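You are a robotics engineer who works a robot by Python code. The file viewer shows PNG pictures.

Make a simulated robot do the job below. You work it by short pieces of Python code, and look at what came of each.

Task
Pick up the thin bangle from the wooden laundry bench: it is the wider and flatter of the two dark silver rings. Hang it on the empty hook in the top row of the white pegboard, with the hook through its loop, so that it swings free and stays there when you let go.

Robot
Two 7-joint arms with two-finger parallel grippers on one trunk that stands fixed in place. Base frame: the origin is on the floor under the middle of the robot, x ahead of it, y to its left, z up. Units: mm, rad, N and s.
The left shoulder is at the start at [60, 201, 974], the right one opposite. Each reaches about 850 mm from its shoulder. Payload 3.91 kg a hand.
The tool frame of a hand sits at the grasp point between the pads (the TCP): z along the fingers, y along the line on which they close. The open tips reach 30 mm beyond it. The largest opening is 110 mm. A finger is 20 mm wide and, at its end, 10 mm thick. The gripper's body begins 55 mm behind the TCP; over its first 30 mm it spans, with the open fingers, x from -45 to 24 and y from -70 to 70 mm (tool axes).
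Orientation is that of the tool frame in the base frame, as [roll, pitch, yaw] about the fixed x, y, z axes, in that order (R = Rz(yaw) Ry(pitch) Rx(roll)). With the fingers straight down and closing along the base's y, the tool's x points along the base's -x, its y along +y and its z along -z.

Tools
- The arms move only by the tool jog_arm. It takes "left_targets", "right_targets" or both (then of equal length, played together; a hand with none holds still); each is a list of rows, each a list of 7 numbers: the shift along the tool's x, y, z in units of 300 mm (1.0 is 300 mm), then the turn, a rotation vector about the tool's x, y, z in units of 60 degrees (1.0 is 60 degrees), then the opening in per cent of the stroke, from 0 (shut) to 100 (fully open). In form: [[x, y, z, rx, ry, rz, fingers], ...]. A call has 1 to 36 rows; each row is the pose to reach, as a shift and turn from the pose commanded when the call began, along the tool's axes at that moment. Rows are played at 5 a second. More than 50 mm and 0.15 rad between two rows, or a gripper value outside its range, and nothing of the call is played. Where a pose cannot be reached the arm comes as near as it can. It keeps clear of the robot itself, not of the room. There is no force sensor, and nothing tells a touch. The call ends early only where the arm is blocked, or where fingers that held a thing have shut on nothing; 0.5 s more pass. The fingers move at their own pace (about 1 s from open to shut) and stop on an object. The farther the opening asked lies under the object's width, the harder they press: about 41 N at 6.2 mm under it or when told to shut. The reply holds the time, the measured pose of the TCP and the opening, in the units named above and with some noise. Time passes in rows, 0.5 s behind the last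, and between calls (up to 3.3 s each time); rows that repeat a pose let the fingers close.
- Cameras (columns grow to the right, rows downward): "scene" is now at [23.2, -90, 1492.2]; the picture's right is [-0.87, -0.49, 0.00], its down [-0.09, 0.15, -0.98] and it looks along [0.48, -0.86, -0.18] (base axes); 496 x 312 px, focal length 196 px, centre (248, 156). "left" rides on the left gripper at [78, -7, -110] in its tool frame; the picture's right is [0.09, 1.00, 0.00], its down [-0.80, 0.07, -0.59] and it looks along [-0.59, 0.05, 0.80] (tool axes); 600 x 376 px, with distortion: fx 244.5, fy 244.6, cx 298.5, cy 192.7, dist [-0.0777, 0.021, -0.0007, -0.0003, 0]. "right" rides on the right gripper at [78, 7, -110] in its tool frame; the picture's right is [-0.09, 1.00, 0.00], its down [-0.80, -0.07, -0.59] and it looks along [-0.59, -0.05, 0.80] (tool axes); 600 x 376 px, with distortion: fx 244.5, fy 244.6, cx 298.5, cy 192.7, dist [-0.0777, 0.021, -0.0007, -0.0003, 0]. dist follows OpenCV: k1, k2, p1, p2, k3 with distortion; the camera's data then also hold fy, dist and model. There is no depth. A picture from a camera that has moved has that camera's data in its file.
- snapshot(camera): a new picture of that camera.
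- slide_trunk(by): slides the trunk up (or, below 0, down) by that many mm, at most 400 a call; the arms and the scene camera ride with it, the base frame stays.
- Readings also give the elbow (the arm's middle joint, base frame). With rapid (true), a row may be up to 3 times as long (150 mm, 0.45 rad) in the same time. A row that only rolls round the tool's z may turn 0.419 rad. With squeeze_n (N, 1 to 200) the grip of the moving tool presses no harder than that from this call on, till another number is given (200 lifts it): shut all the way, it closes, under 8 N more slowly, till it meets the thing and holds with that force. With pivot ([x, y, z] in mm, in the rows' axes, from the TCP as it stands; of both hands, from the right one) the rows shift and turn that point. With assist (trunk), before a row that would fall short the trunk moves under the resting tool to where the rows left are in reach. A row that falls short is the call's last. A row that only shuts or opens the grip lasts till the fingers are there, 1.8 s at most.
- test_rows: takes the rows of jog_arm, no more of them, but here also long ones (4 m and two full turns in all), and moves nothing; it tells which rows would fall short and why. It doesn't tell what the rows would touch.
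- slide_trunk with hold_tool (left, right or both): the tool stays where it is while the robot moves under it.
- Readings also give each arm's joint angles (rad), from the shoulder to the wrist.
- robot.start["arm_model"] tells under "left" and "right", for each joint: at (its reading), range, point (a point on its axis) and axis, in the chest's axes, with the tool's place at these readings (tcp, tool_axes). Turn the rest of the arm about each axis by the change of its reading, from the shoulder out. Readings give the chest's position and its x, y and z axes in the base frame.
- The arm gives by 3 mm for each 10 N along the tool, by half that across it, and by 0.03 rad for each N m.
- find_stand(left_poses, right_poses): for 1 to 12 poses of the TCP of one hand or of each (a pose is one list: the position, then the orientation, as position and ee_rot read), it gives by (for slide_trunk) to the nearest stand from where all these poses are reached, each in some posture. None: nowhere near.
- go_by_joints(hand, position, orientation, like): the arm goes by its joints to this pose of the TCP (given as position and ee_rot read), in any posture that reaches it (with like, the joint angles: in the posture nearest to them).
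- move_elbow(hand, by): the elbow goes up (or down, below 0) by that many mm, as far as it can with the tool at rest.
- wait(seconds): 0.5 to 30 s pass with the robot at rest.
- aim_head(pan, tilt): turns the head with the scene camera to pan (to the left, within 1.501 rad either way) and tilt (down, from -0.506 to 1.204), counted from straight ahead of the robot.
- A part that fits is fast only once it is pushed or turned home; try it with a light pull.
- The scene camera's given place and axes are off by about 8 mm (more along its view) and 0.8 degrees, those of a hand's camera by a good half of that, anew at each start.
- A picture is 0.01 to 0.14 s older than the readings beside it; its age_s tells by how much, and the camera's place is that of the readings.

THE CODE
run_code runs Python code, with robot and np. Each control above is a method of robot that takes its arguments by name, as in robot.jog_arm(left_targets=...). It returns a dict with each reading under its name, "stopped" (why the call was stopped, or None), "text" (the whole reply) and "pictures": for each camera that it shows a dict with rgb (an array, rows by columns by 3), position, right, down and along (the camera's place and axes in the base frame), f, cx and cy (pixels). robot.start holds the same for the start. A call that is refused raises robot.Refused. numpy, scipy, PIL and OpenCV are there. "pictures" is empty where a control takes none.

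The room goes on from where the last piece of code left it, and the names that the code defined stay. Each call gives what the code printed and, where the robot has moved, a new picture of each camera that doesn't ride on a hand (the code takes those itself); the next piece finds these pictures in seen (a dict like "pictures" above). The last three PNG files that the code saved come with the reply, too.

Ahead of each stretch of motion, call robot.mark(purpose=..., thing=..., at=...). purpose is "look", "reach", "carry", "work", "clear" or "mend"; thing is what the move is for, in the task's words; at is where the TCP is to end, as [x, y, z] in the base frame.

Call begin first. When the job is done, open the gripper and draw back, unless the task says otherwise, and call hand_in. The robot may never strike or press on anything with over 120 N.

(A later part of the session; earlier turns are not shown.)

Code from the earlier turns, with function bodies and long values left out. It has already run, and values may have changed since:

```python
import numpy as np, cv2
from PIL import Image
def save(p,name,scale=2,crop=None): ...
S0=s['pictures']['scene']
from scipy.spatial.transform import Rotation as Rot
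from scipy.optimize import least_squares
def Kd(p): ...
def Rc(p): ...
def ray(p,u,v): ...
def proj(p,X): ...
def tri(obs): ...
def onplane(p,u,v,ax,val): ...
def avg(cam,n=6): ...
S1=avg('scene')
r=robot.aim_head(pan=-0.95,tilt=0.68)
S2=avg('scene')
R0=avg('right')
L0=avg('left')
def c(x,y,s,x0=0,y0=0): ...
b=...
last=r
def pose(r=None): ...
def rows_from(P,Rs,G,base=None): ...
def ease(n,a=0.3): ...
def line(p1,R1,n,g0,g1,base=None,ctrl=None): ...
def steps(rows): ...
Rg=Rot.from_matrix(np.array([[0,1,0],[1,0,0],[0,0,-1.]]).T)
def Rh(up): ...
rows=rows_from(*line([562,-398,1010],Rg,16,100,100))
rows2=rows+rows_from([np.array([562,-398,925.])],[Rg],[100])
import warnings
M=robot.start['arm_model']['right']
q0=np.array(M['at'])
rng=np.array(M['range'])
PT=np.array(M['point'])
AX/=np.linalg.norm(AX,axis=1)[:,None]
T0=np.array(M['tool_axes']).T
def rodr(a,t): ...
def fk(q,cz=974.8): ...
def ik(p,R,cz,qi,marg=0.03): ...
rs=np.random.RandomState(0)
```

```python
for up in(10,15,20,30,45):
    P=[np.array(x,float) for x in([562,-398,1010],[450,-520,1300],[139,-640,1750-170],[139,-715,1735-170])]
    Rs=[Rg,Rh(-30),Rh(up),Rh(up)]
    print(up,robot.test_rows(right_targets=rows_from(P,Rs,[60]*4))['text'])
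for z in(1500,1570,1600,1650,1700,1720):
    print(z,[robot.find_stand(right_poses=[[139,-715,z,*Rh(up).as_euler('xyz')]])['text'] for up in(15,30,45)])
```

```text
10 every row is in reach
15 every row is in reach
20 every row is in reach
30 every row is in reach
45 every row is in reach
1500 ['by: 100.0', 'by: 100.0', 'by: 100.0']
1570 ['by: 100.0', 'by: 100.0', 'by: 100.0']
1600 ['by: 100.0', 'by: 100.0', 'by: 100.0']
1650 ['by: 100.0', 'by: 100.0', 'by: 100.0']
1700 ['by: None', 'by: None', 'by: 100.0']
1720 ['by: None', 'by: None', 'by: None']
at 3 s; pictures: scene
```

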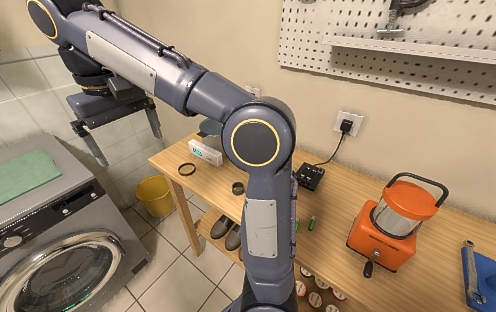

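```python
def go(rows,**k):
    global last
    last=robot.jog_arm(right_targets=rows,**k)
    print({a:last[a] for a in('stopped','t','right_position','right_ee_rot','right_width','right_joint angles','right_elbow','chest position')})
    return last
robot.mark(purpose='reach',thing='thin bangle',at=[562,-398,1030])
rows=rows_from(*line([562,-398,1030],Rg,16,100,86)); print(steps(rows))
go(rows)
R1=avg('right'); save(R1,'r1.png',2); print({a:b for a,b in R1.items() if a!='rgb'})
```

```text
(np.float64(25.926868651286878), 0.13372996740300067)
{'stopped': None, 't': 7.0, 'right_position': [560.0, -396.8, 1029.5], 'right_ee_rot': [-3.14, -0.001, 1.574], 'right_width': 94.0, 'right_joint angles': [-0.01, 0.651, -0.449, 0.822, -0.063, 1.597, 1.223], 'right_elbow': [266.9, -290.6, 1228.6], 'chest position': [1.9, -0.3, 974.8]}
{'position': array([ 567.9, -318.8, 1139.7]), 'right': array([ 9.965e-01, -8.340e-02,  3.000e-04]), 'down': array([-0.0674, -0.802 ,  0.5935]), 'along': array([-0.0493, -0.5915, -0.8048]), 'f': 244.5, 'cx': 298.5, 'cy': 192.7, 'fy': 244.6, 'dist': array([-0.0777,  0.021 , -0.0007, -0.0003,  0.    ]), 'model': 'radial', 'age_s': 0.078}
at 7 s; pictures: scene, r1.png
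```

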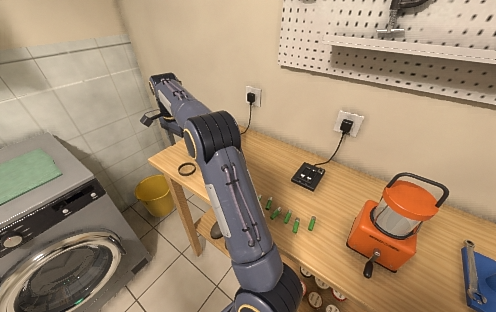

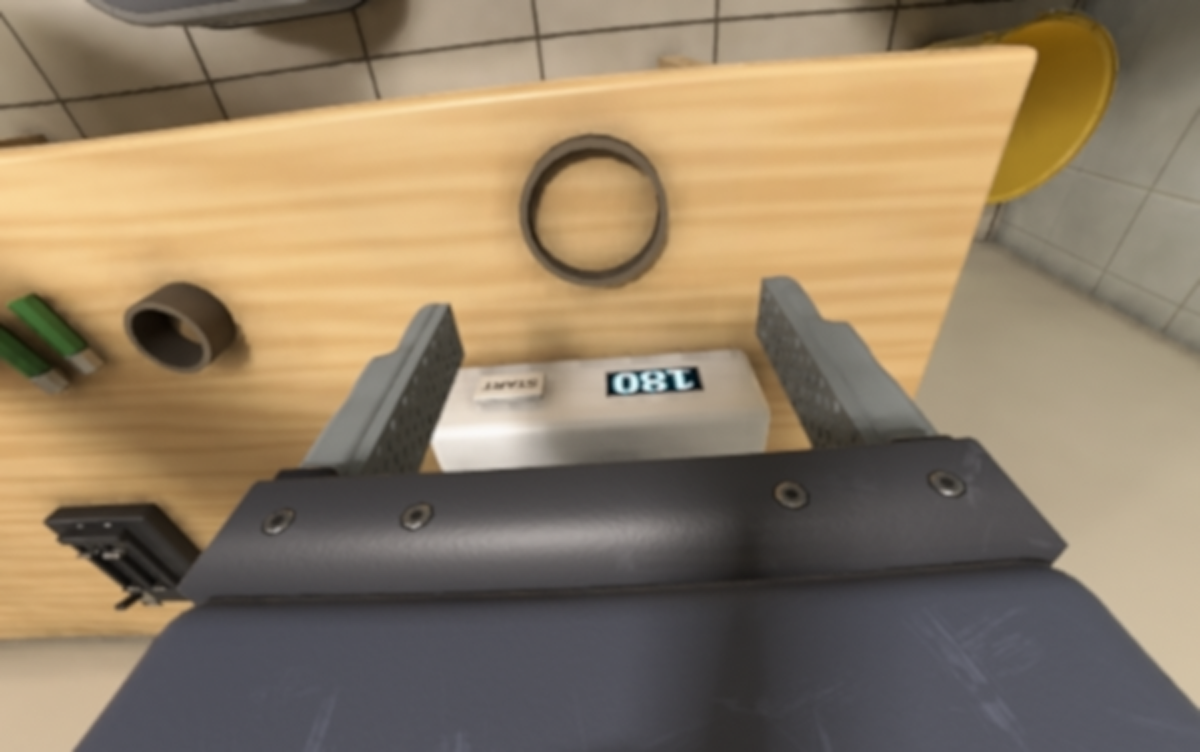

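```python
P1=pose()
save(R1,'a.png',12,(250,55,350,155))
im=cv2.resize(R1['rgb'][120:260,180:440],None,fx=6,fy=6,interpolation=cv2.INTER_CUBIC)
def mark(im,p,X,s,x0,y0,col=(255,0,0),r=2):
    for u,v in proj(p,X): cv2.circle(im,(int(round((u-x0+.5)*s-.5)),int(round((v-y0+.5)*s-.5))),r,col,-1)
pts=[[x,y,z] for x in(-10,0,10) for y in(-47,47) for z in(30,0)]
mark(im,R1,P1[1].apply(pts)+P1[0],6,180,120)
Image.fromarray(im).save('b.png')
print('corner',tri([(R0,*c(684,768,8,170,130)),(R1,*c(1035,49,2))]))
print('corner',tri([(R0,*c(684,768,8,170,130)),(R1,*c(1035,49,2)),(L0,*c(533,880,8,0,100))]))
print('ring',tri([(R0,*c(308,222,8,170,130)),(R1,*c(594,210,2))]))
print('napkin top',tri([(R0,*c(186,128,6,100,0)),(R1,*c(167,338,2))]))
print('start',tri([(R0,*c(322,870,6,100,0)),(R1,*c(509,386,2))]))
```

```text
corner (array([ 755.26896049, -336.33038803,  891.23666627]), [array([0.8, 1.3]), array([-5.5,  2.5])])
corner (array([ 752.48653273, -335.41789278,  896.93627488]), [array([0.6, 2.1]), array([-3.5,  1.7]), array([ 0.2, -1.3])])
ring (array([ 559.26467259, -395.42662662,  886.76977346]), [array([1.2, 0.1]), array([-0.5,  2.3])])
napkin top (array([ 319.89013193, -430.1556855 ,  917.87626036]), [array([ 0.5, -0. ]), array([0.1, 0.6])])
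start (array([ 505.6824759 , -474.99643273,  922.27527706]), [array([ 0.2, -0.1]), array([0. , 0.3])])
at 7 s; pictures: a.png, b.png
```

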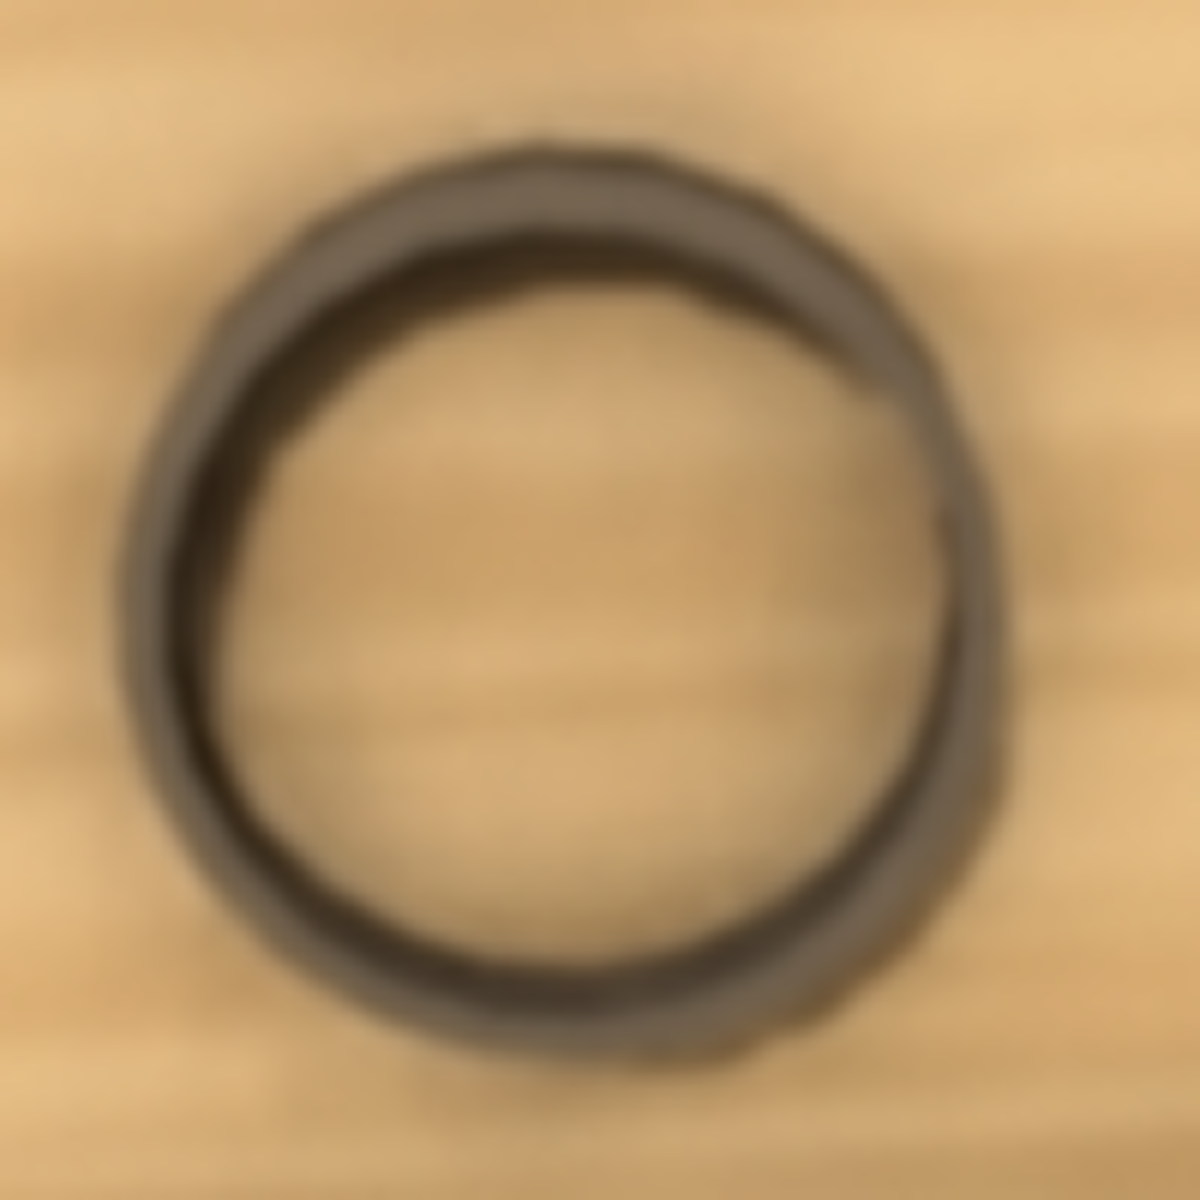

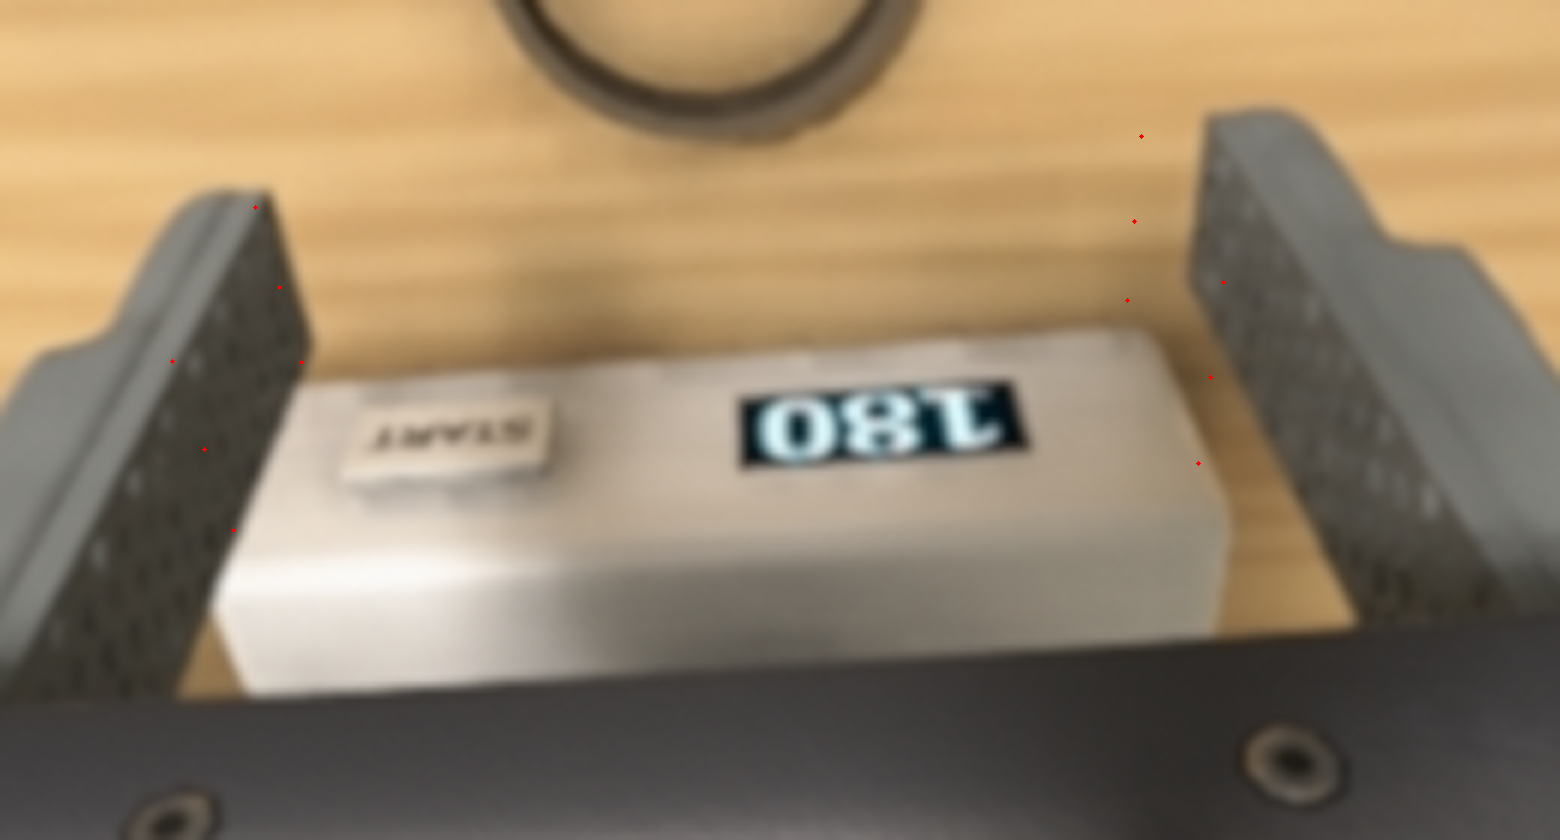

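```python
save(R0,'a.png',6,(180,120,440,260))
save(R0,'b.png',10,(100,105,200,215))
save(R1,'c.png',10,(460,0,560,80))
```

```text
at 7 s; pictures: a.png, b.png, c.png
```

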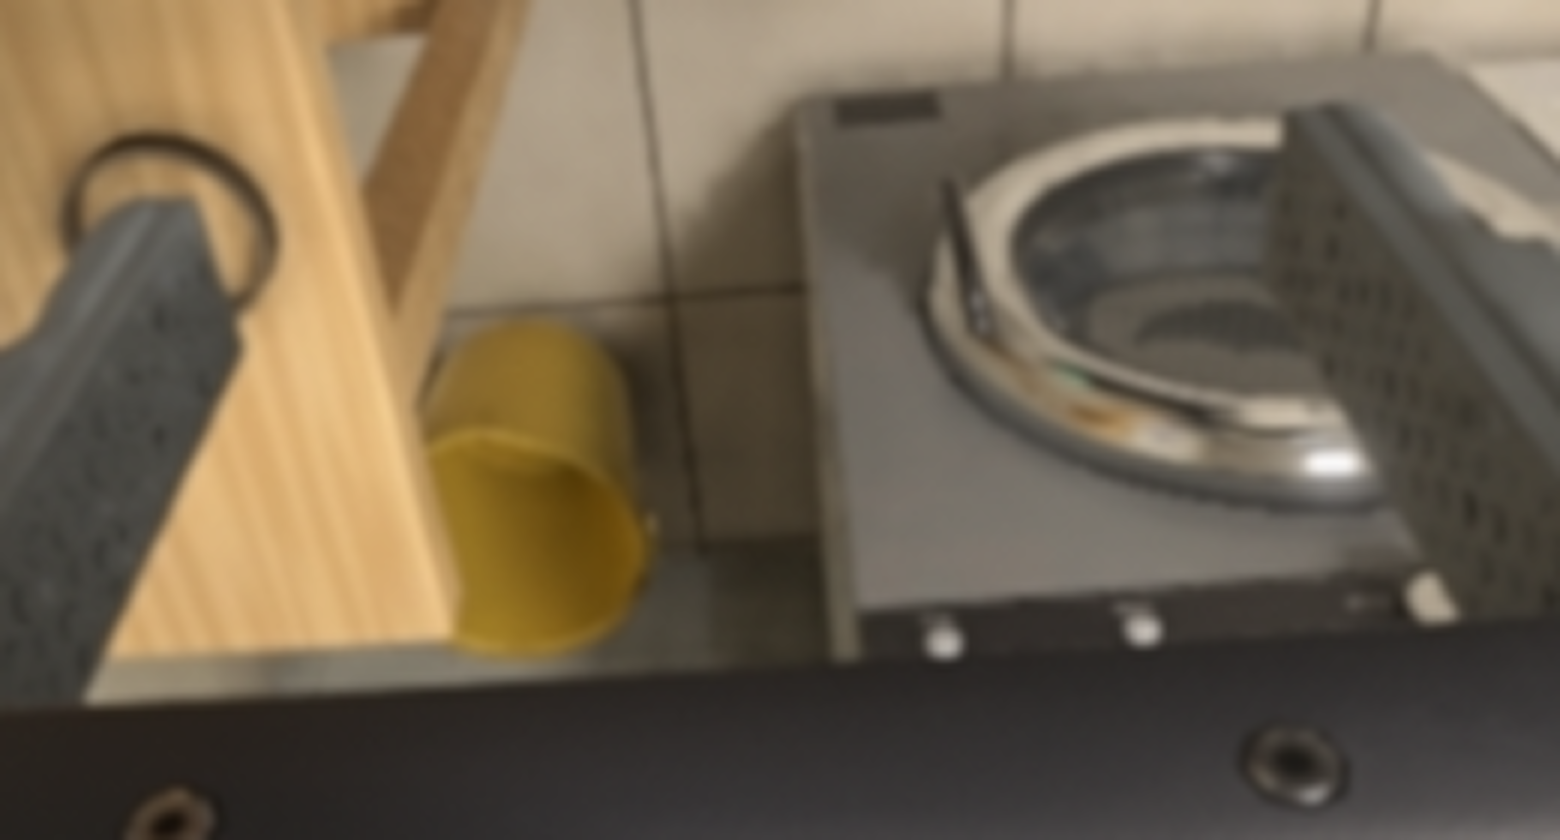

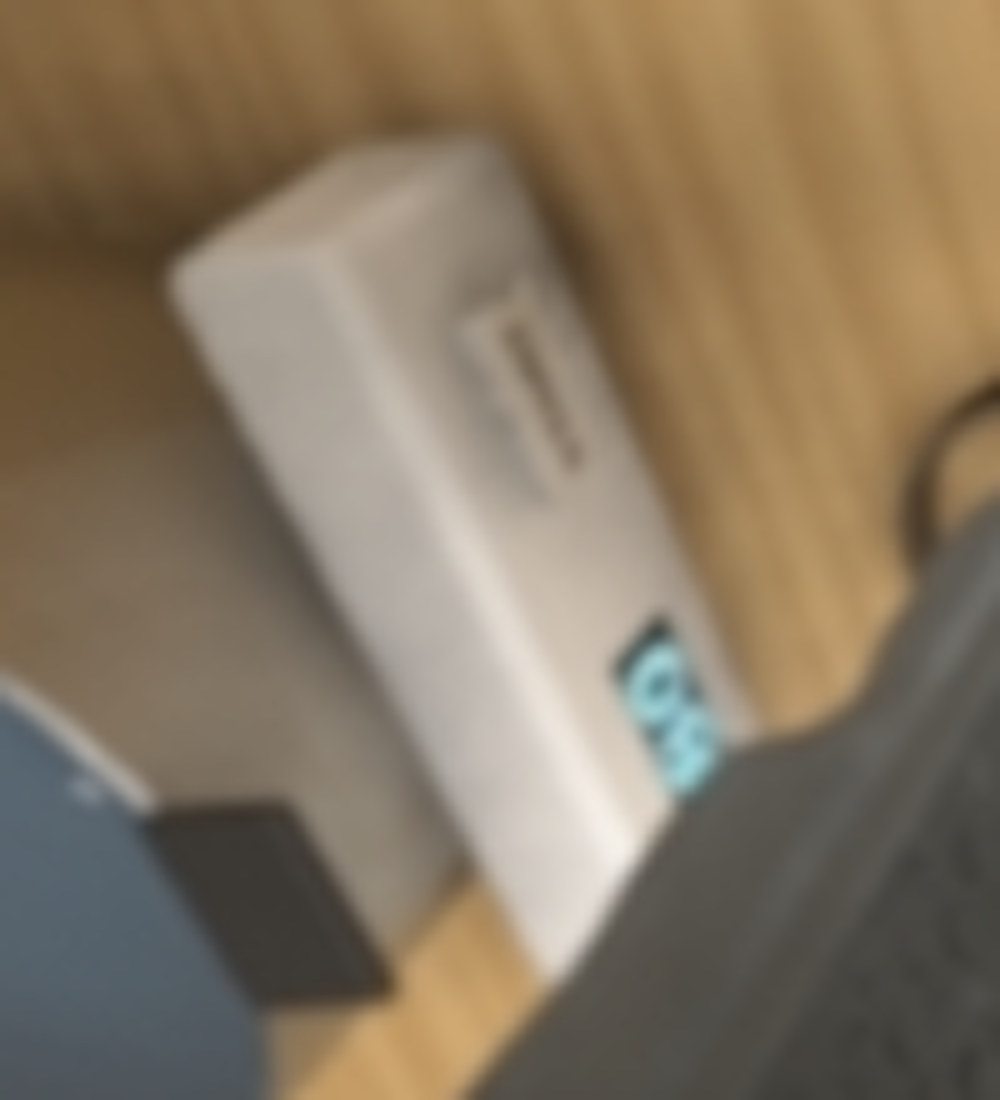

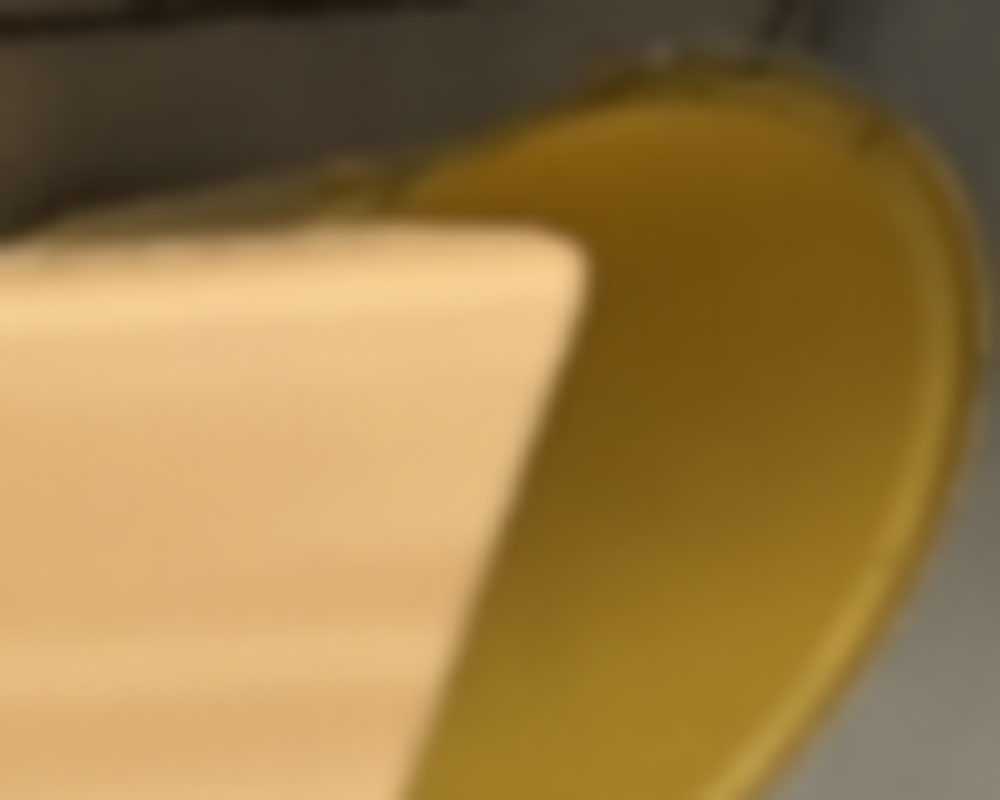

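```python
for p in(R0,R1):p['cam']='r'
L0['cam']='l'
for p in(S0,S1,S2):p['cam']='s'
def adj(p,d):
    q=dict(p);R=Rc(p);q['position']=p['position']+R@d[:3];R=R@cv2.Rodrigues(np.array(d[3:6],float))[0]
    q['right'],q['down'],q['along']=R.T;return q
def pj(p,X):
    x=(np.array(X,float)-p['position'])@Rc(p);a=x[...,0]/x[...,2];b=x[...,1]/x[...,2]
    k1,k2,p1,p2,_=p.get('dist',np.zeros(5));r2=a*a+b*b;f=1+k1*r2+k2*r2*r2
    return np.stack([p['f']*(a*f+2*p1*a*b+p2*(r2+2*a*a))+p['cx'],p.get('fy',p['f'])*(b*f+p1*(r2+2*b*b)+2*p2*a*b)+p['cy']],-1)
Ps=(np.array([419.3,-202.25,1214.6]),Rot.from_euler('xyz',[-3.14,-0.001,3.141]));Pl=(np.array([420.1,201.35,1214.15]),Rot.from_euler('xyz',[3.141,-0.0015,-3.14]))
def W(P,x): return P[1].apply(x)+P[0]
k6=lambda u,v:c(u,v,6,180,120)
known=[(R1,W(P1,[10,-47,30]),k6(270,190)),(R1,W(P1,[-10,-47,30]),k6(315,350)),(R1,W(P1,[10,47,30]),k6(1207,116)),(R1,W(P1,[-10,47,30]),k6(1188,280)),
(R0,W(Ps,[10,-55,30]),k6(193,197)),(R0,W(Ps,[-10,-55,30]),k6(243,352)),(R0,W(Ps,[10,55,30]),k6(1285,110)),(R0,W(Ps,[-10,55,30]),k6(1262,275)),
(L0,W(Pl,[10,-55,30]),c(432,295,2)),(L0,W(Pl,[10,55,30]),c(783,322,2))]
obs={'corner':[(R0,k6(454,638)),(R1,c(590,240,10,460,0)),(L0,c(533,880,8,0,100)),(S2,c(93,412,12,140,125)),(S0,c(95,345,8,90,250))],
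'ring':[(R0,c(308,222,8,170,130)),(R1,c(565,608,12,250,55)),(S2,c(566,533,12,140,125)),(S0,c(480,433,8,90,250))],
'napkin':[(R0,c(186,128,6,100,0)),(R1,c(167,338,2)),(S2,c(1176,738,12,140,125))],
'start':[(R0,c(545,398,10,100,105)),(R1,k6(453,434)),(S2,c(828,405,12,140,125))],
'd1':[(R0,c(665,610,10,100,105)),(R1,k6(738,398))],'d2':[(R0,c(610,662,10,100,105)),(R1,k6(740,471))],
'disp':[(R1,k6(881,424)),(S2,c(689,325,12,140,125)),(S0,c(608,216,8,90,250))],
'BL':[(S0,c(755,545,3)),(S1,c(519,677,3)),(S2,c(833,197,3))],'TL':[(S0,c(64,124,8,245,0)),(S1,c(88,172,10,165,45))]}
def ba():
    names=list(obs);X0=np.concatenate([tri([(p,*uv) for p,uv in obs[n]])[0] for n in names]);ci={'r':0,'l':6,'s':12}
    sig=np.r_[[3,3,6,.006,.006,.006]*2,[5,5,10,.01,.01,.01]]
    def f(x):
        A=lambda p:adj(p,x[ci[p['cam']]:ci[p['cam']]+6]);res=[x[:18]/sig]
        for p,X,uv in known:res.append((pj(A(p),X)-uv)/0.7)
        for i,n in enumerate(names):
            for p,uv in obs[n]:res.append((pj(A(p),x[18+3*i:21+3*i])-uv)/0.7)
        return np.concatenate(res)
    s=least_squares(f,np.r_[np.zeros(18),X0],x_scale=np.r_[sig,np.ones(len(X0))*5]);sd=np.sqrt(np.diag(np.linalg.inv(s.jac.T@s.jac)))
    D={k:s.x[i:i+6] for k,i in ci.items()}
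    for k in D:print(k,D[k][:3].round(1),np.degrees(D[k][3:]).round(2))
    for i,n in enumerate(names):print(n,s.x[18+3*i:21+3*i].round(1),sd[18+3*i:21+3*i].round(1),[np.round(pj(adj(p,D[p['cam']]),s.x[18+3*i:21+3*i])-uv,1).tolist() for p,uv in obs[n]])
    print('known',(s.fun[18:18+2*len(known)]*.7).round(1));return D
D=ba()
A=lambda p:adj(p,D[p['cam']])
for z in(885,890,895):print(z,[onplane(A(R1),*c(u,v,12,250,55),2,z).round(1) for u,v in((115,600),(1008,620),(560,142),(575,1065),(165,600),(560,230))])
```

```text
r [-3.8 -0.2  7.3] [-0.27 -0.01  0.02]
l [-2.5 -4.2  3.2] [ 0.22 -0.18  0.08]
s [ 0.7  1.5 -6.2] [-0.53 -0.19 -0.35]
corner [ 749.1 -338.8  894.5] [3.  0.9 3.5] [[0.1, -0.5], [0.1, 0.1], [-0.1, -0.1], [0.0, 0.1], [-0.5, -0.4]]
ring [ 556.1 -392.7  901.4] [0.7 1.  2.7] [[0.4, 0.5], [-0.1, 0.2], [0.1, 0.2], [0.2, 0.3]]
napkin [ 325.8 -429.7  921.1] [1.1 0.8 1.4] [[0.0, -0.1], [0.0, -0.0], [0.0, -0.2]]
start [ 506.1 -469.4  929.6] [0.7 1.5 2.2] [[0.1, 0.1], [-0.0, 0.1], [0.0, 0.3]]
d1 [ 555.6 -472.9  919.1] [0.7 2.2 3.3] [[-0.3, 0.1], [-0.0, -0.2]]
d2 [ 555.5 -475.   937.8] [0.7 2.2 3. ] [[-0.2, 0.1], [-0.0, -0.1]]
disp [ 580.2 -474.2  928.3] [0.9 2.4 3.4] [[-0.0, -0.1], [-0.1, -0.1], [0.2, -0.0]]
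BL [ 396.4 -775.2 1236.2] [24.3 41.9 15.7] [[-0.1, -0.5], [0.2, 0.4], [-0.1, 0.0]]
TL [ 399.7 -778.9 1858. ] [44.1 76.9 38.6] [[0.0, 0.0], [-0.0, -0.0]]
known [-0.1  0.1  0.3  0.7 -1.   0.  -1.1  1.5 -0.1 -1.3  0.5  0.2  0.9 -1.5
  0.4  0.3  0.  -0.  -0.1 -0.1]
885 [array([ 518. , -393.4,  885. ]), array([ 592.8, -401.4,  885. ]), array([ 558.5, -361.3,  885. ]), array([ 552.9, -439.3,  885. ]), array([ 522.2, -393.8,  885. ]), array([ 557.9, -367.7,  885. ])]
890 [array([ 519., -392.,  890.]), array([ 592.3, -399.8,  890. ]), array([ 558.6, -360.5,  890. ]), array([ 553.1, -436.9,  890. ]), array([ 523.1, -392.4,  890. ]), array([ 558. , -366.8,  890. ])]
895 [array([ 519.9, -390.6,  895. ]), array([ 591.7, -398.2,  895. ]), array([ 558.7, -359.8,  895. ]), array([ 553.3, -434.6,  895. ]), array([ 523.9, -390.9,  895. ]), array([ 558.1, -365.9,  895. ])]
at 7 s; pictures: none, as the robot has not moved
```

```python
robot.mark(purpose='reach',thing='thin bangle',at=[556,-393,928])
go(rows_from(*line([556.1,-392.7,960],Rg,5,86,86)))
R2=avg('right');R2['cam']='r';P2=pose(); save(R2,'r2.png',2); save(R2,'a.png',6,(180,80,440,260))
```

```text
{'stopped': None, 't': 8.4, 'right_position': [558.8, -391.5, 960.0], 'right_ee_rot': [-3.14, -0.001, 1.574], 'right_width': 94.0, 'right_joint angles': [-0.007, 0.656, -0.449, 1.037, -0.061, 1.379, 1.236], 'right_elbow': [264.7, -292.9, 1225.1], 'chest position': [2.0, -0.3, 974.8]}
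at 8 s; pictures: scene, r2.png, a.png
```

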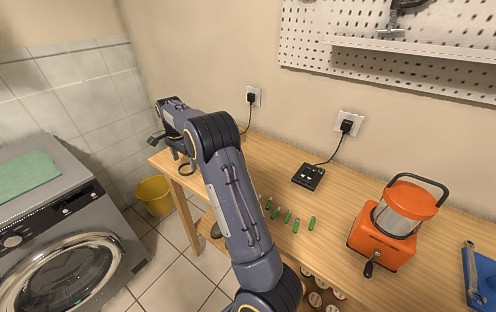

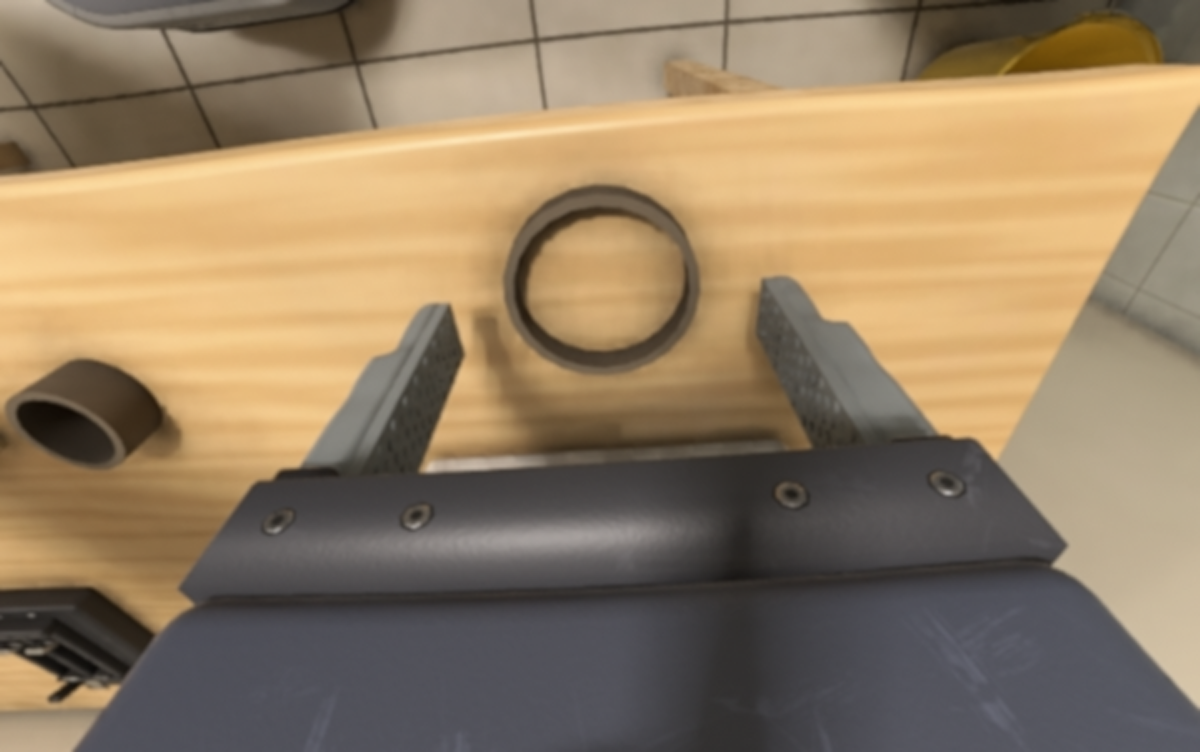

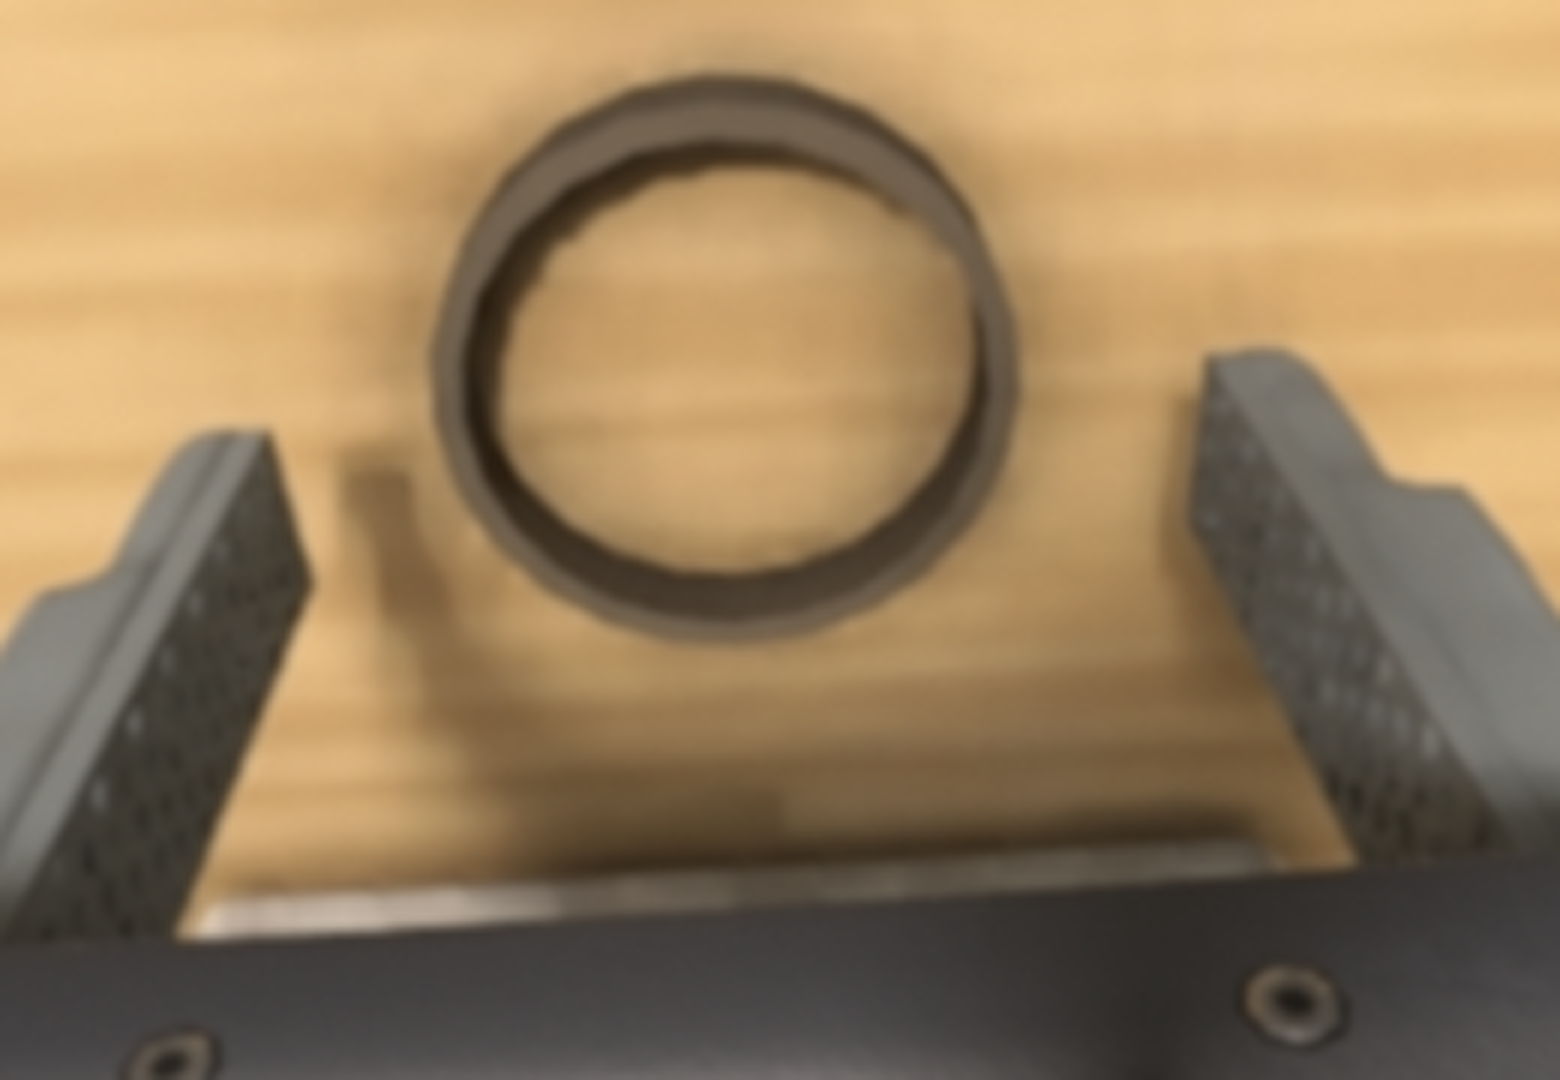

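```python
from scipy.ndimage import map_coordinates
def edges(p,cen,rmin,rmax,n=72):
    g=p['rgb'][...,0].astype(float);th=np.arange(n)*2*np.pi/n;rr=np.arange(rmin,rmax,0.05);o=[];i_=[]
    for t in th:
        v=map_coordinates(g,[cen[1]+rr*np.sin(t),cen[0]+rr*np.cos(t)],order=3);d=np.gradient(v)
        o.append(rr[d.argmax()]);i_.append(rr[d.argmin()])
    return th,np.array(o),np.array(i_)
V=[(R1,c(565,608,12,250,55),24,45),(R2,c(727,360,6,180,80),28,56),(S2,c(566,533,12,140,125),2,12)]
E=[edges(*v) for v in V]
ph=np.linspace(0,2*np.pi,361)[:-1]
def rad(p,cen,th,C,r):
    uv=pj(p,C+r*np.stack([np.cos(ph),np.sin(ph),0*ph],1))-cen
    return np.interp(th,np.arctan2(uv[:,1],uv[:,0]),np.hypot(*uv.T),period=2*np.pi)
def f(x):
    z0,h,ro,ri=x[:4];res=[]
    for k,((p,cen,_,_),(th,o,i_)) in enumerate(zip(V,E)):
        q=A(p);C0=np.r_[x[4+2*k:6+2*k],z0];C1=C0+[0,0,h]
        res.append(np.maximum(rad(q,cen,th,C0,ro),rad(q,cen,th,C1,ro))-o)
        w=((th>0.1)&(th<2.6)) if k<2 else 1
        res.append((np.minimum(rad(q,cen,th,C0,ri),rad(q,cen,th,C1,ri))-i_)*w)
    return np.concatenate(res)
s=least_squares(f,[895,10,35,32]+[556,-393]*3,loss='cauchy',f_scale=0.3);print(s.x.round(2),np.median(abs(s.fun)))
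print(s.fun[:72].round(1));print(s.fun[144:216].round(1))
im=cv2.resize(R2['rgb'][80:260,180:440],None,fx=6,fy=6,interpolation=cv2.INTER_CUBIC)
for z,col in((s.x[0],(255,0,0)),(s.x[0]+s.x[1],(0,255,0))):
    for r_ in s.x[2:4]: mark(im,A(R2),np.r_[s.x[6:8],z]+r_*np.stack([np.cos(ph),np.sin(ph),0*ph],1)[::6],6,180,80,col,1)
Image.fromarray(im).save('a.png')
# bench plane by texture match between the two pictures
def ortho(p,z,dx=0,dy=0):
    X,Y=np.meshgrid(np.arange(400,735,1.)+dx,np.arange(-420,-345,.5)+dy);uv=pj(A(p),np.stack([X,Y,0*X+z],-1))
    g=map_coordinates(p['rgb'][...,2].astype(float),[uv[...,1],uv[...,0]],order=1);return g
for z in(888,892,896,900):
    print(z,'end edge x',onplane(A(R1),*c(480,560,10,460,0),2,z).round(1),onplane(A(R2),*c(1098,280,2),2,z).round(1),'napkin', onplane(A(R1),*c(235,330,2),2,z).round(1),onplane(A(R2),*c(162,412,2),2,z).round(1))
```

```text
[ 895.7    10.82   34.52   30.65  555.86 -394.17  555.22 -394.26  559.09
 -393.81] 0.1268700553636939
[ 0.1 -0.  -0.5 -1.2 -2.1 -2.7 -2.8 -2.9 -2.8 -3.1 -2.8 -3.  -3.1 -2.5
 -2.8 -2.5 -1.8 -0.8 -0.1  0.1 -0.2 -0.   0.  -0.1  0.  -0.1 -0.1  0.3
  0.1 -0.1  0.2 -0.   4.   0.2 -0.1  0.1  4.1  4.1  0.   0.1  0.  -0.2
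  0.1  4.9 -0.3 -0.  -0.  -0.2 -0.1  0.  -0.2 -0.   0.  -0.2  0.  -0.
 -0.1  0.1  0.2 -0.2 -0.   0.  -0.1 -0.2 -0.  -0.1  0.1  0.2  0.4  0.
  0.2  0.2]
[ 0.2  0.   0.1  0.1 -0.2 -0.3 -0.3 -0.2  0.1 -0.3 -0.2 -0.1 -0.4  0.1
 -0.1 -0.4 -0.2 -0.4 -0.1 -0.2  3.9 -0.1 -0.1 -0.3  0.  -0.2 -0.1  0.1
  4.4  0.   4.9  4.8  5.1  0.1  0.   0.3 -0.1  5.7  5.9  5.8 -0.2 -0.3
  0.   0.2 -0.1  0.3  0.3 -0.2  0.2  0.2 -0.3 -0.  -0.  -0.3 -0.2 -0.
 -0.2 -0.2  0.2  0.1  0.   0.2  0.3  0.1  0.2  0.  -0.1  0.2  0.2  0.2
 -0.   0.4]
888 end edge x [ 754.6 -363.8  888. ] [ 756.8 -411.5  888. ] napkin [ 335.8 -445.3  888. ] [ 333.7 -446.5  888. ]
892 end edge x [ 751.5 -363.2  892. ] [ 752.4 -409.4  892. ] napkin [ 339.5 -443.3  892. ] [ 338.9 -443.6  892. ]
896 end edge x [ 748.4 -362.5  896. ] [ 747.9 -407.2  896. ] napkin [ 343.2 -441.3  896. ] [ 344.  -440.7  896. ]
900 end edge x [ 745.3 -361.8  900. ] [ 743.4 -405.1  900. ] napkin [ 346.9 -439.3  900. ] [ 349.2 -437.7  900. ]
at 8 s; pictures: a.png
```

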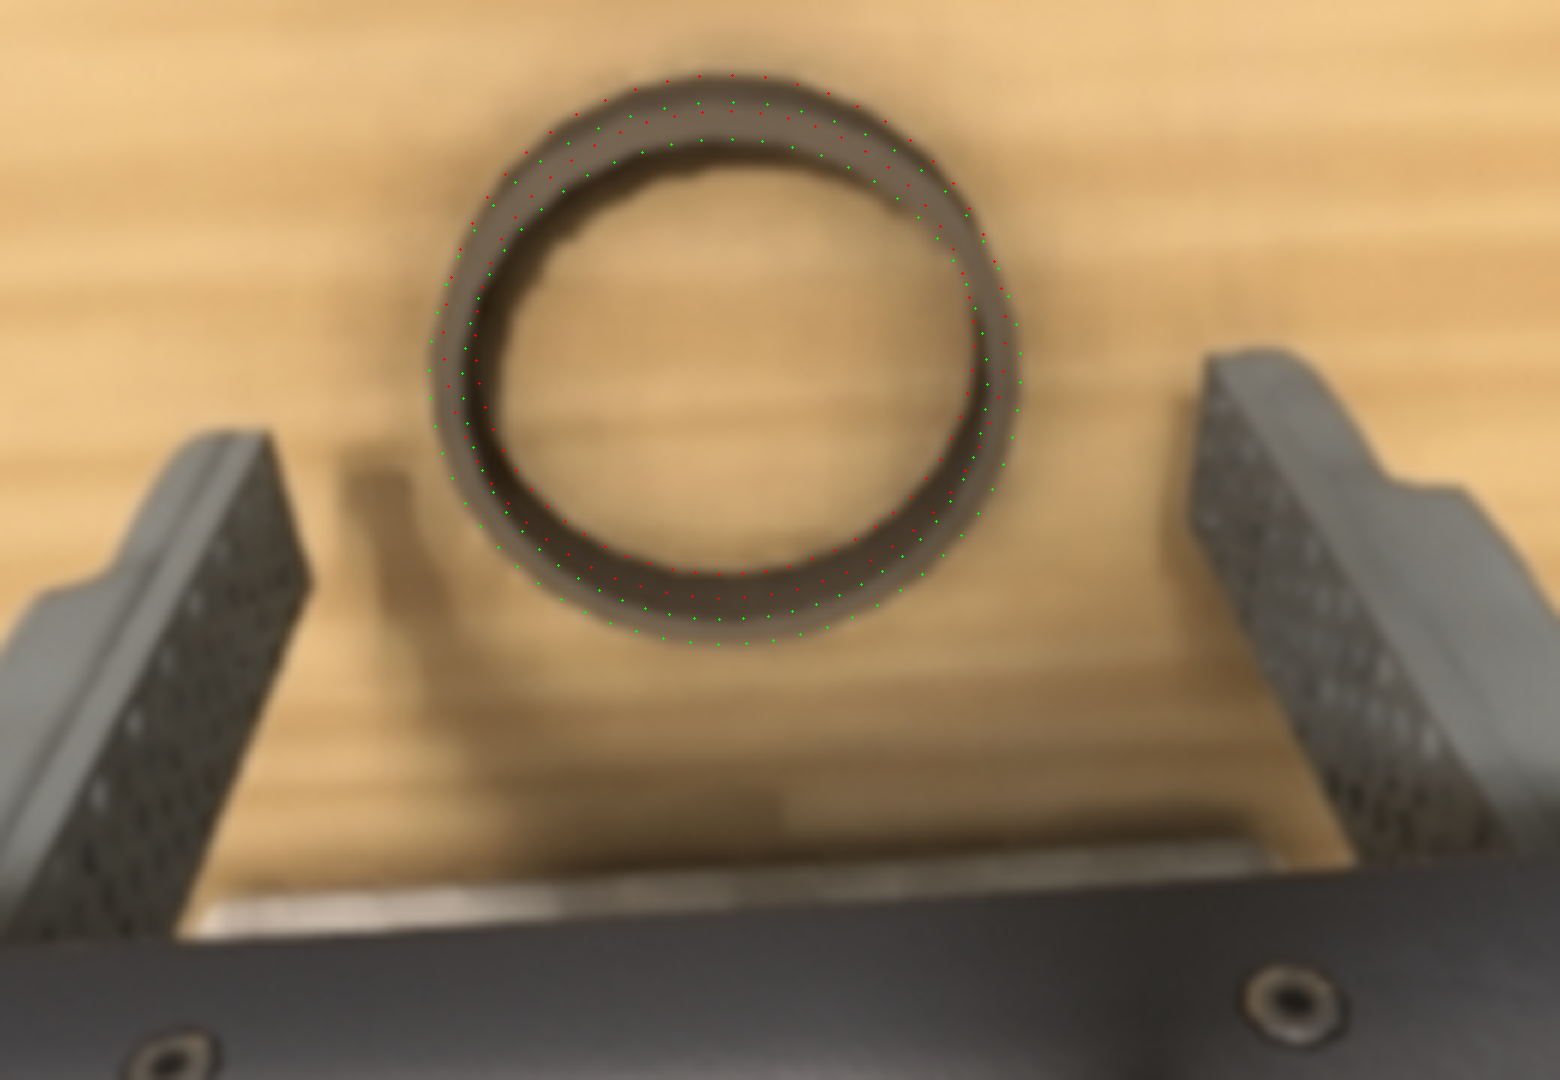

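```python
robot.mark(purpose='reach',thing='thin bangle',at=[555.3,-394.2,927])
rows=rows_from(*line([555.3,-394.2,927],Rg,4,86,76))
rows.append(rows[-1][:6]+[0.])
go(rows,squeeze_n=25)
R3=avg('right');R3['cam']='r';P3=pose(); save(R3,'a.png',6,(180,80,440,260))
```

```text
{'stopped': None, 't': 10.8, 'right_position': [553.8, -393.9, 929.6], 'right_ee_rot': [-3.141, 0.001, 1.568], 'right_width': 63.8, 'right_joint angles': [0.009, 0.667, -0.449, 1.112, -0.058, 1.288, 1.234], 'right_elbow': [268.3, -292.4, 1222.5], 'chest position': [1.6, 0.0, 974.8]}
at 11 s; pictures: scene, a.png
```

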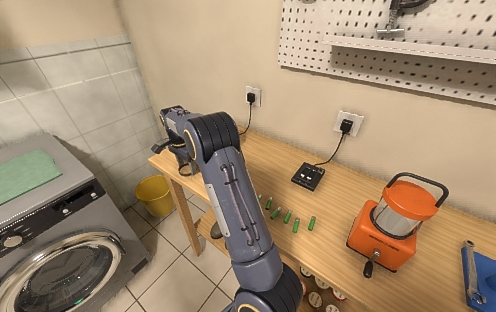

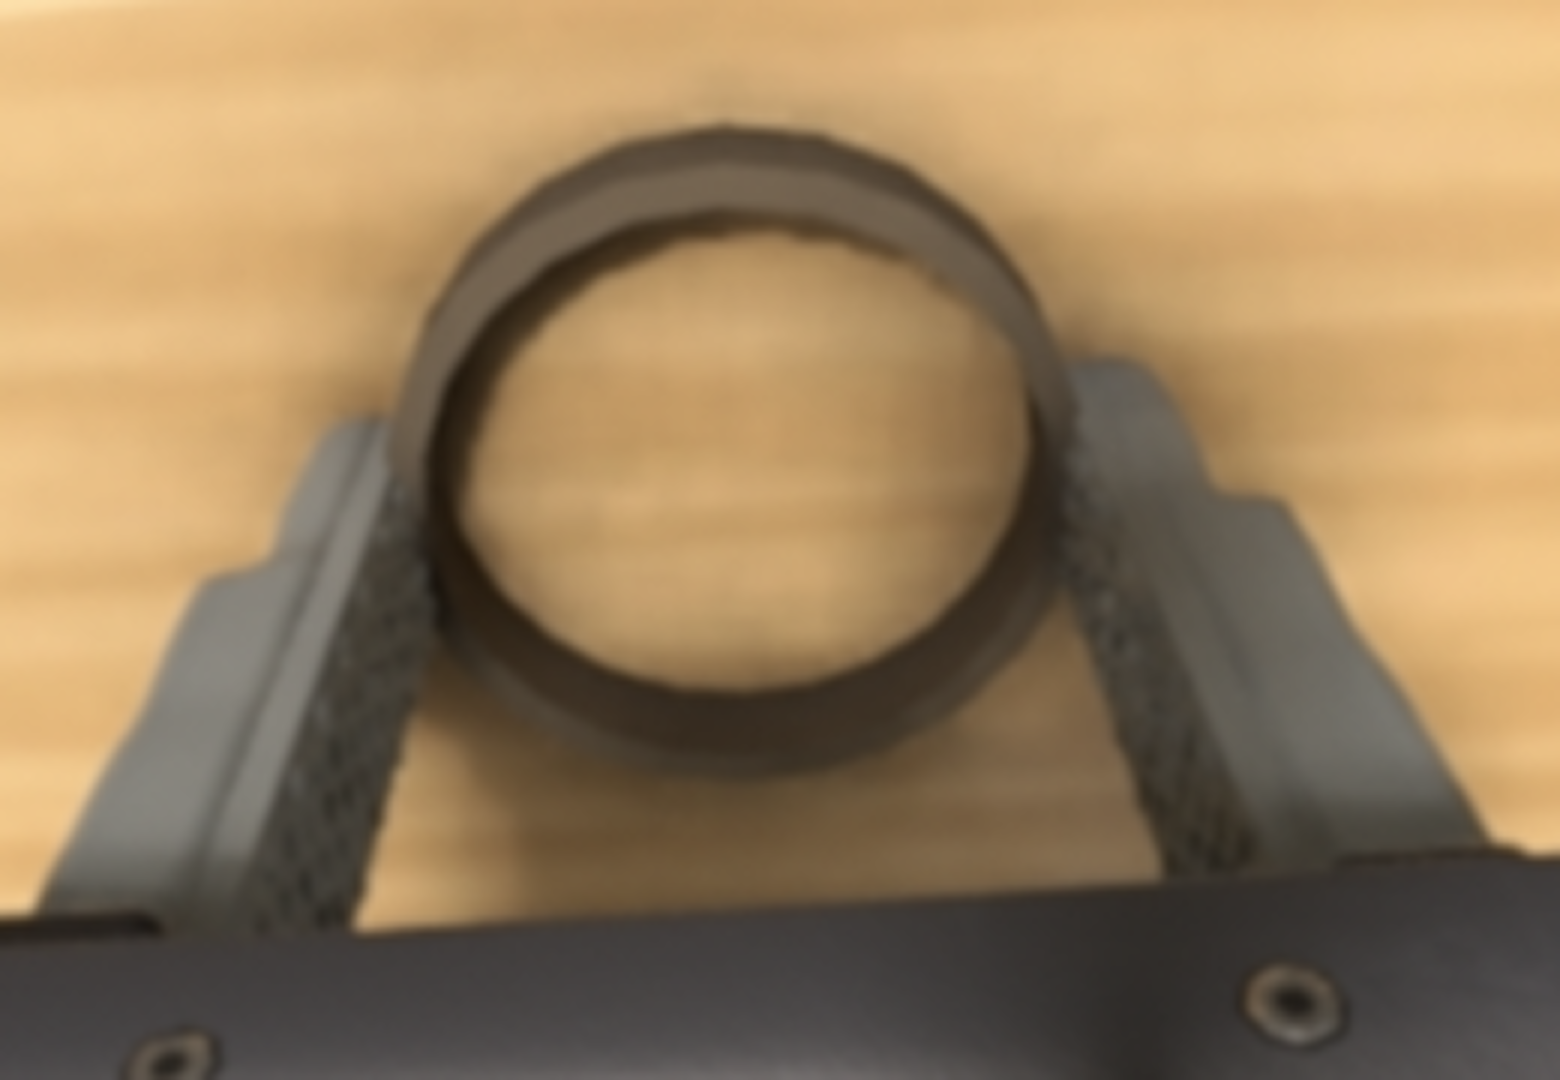

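```python
robot.mark(purpose='carry',thing='thin bangle',at=[555,-394,1097])
last=robot.slide_trunk(by=170);print(last['text'])
R4=avg('right');R4['cam']='r';P4=pose(); save(R4,'a.png',6,(180,80,440,260))
robot.mark(purpose='look',thing='empty hook in the top row',at=[555,-394,1097])
last=robot.aim_head(pan=-1.40,tilt=0.0)
S3=avg('scene');S3['cam']='s';print({a:b for a,b in S3.items() if a!='rgb'});save(S3,'b.png',10,(165,90,300,175))
```

```text
t: 13.4
left_position: [420.8, 201.0, 1384.2]
left_ee_rot: [3.141, -0.002, -3.14]
left_width: 110.0
left_joint angles: [-0.513, 0.274, -0.164, 0.995, -0.311, 1.981, 0.244]
left_elbow: [140.4, 270.1, 1465.2]
right_position: [554.1, -393.9, 1097.0]
right_ee_rot: [-3.139, 0.0, 1.568]
right_width: 62.5
right_joint angles: [0.01, 0.67, -0.449, 1.119, -0.058, 1.279, 1.234]
right_elbow: [271.3, -294.4, 1394.4]
trunk travel left (down, up): [-588.0, 2.0]
chest position: [1.9, -0.2, 1144.5]
chest axes: [[1.0, 0.0, -0.0021], [0.0, 1.0, 0.0004], [0.0021, -0.0004, 1.0]]
head pan, tilt: [-0.949, 0.681]
{'position': array([  -9.4,  -99.7, 1680.9]), 'right': array([-0.9853, -0.171 ,  0.0019]), 'down': array([-0.0021,  0.0011, -1.    ]), 'along': array([ 0.171 , -0.9853, -0.0014]), 'f': 196.5, 'cx': 248.0, 'cy': 156.0, 'age_s': 0.106, 'cam': 's'}
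at 15 s; pictures: scene, a.png, b.png
```

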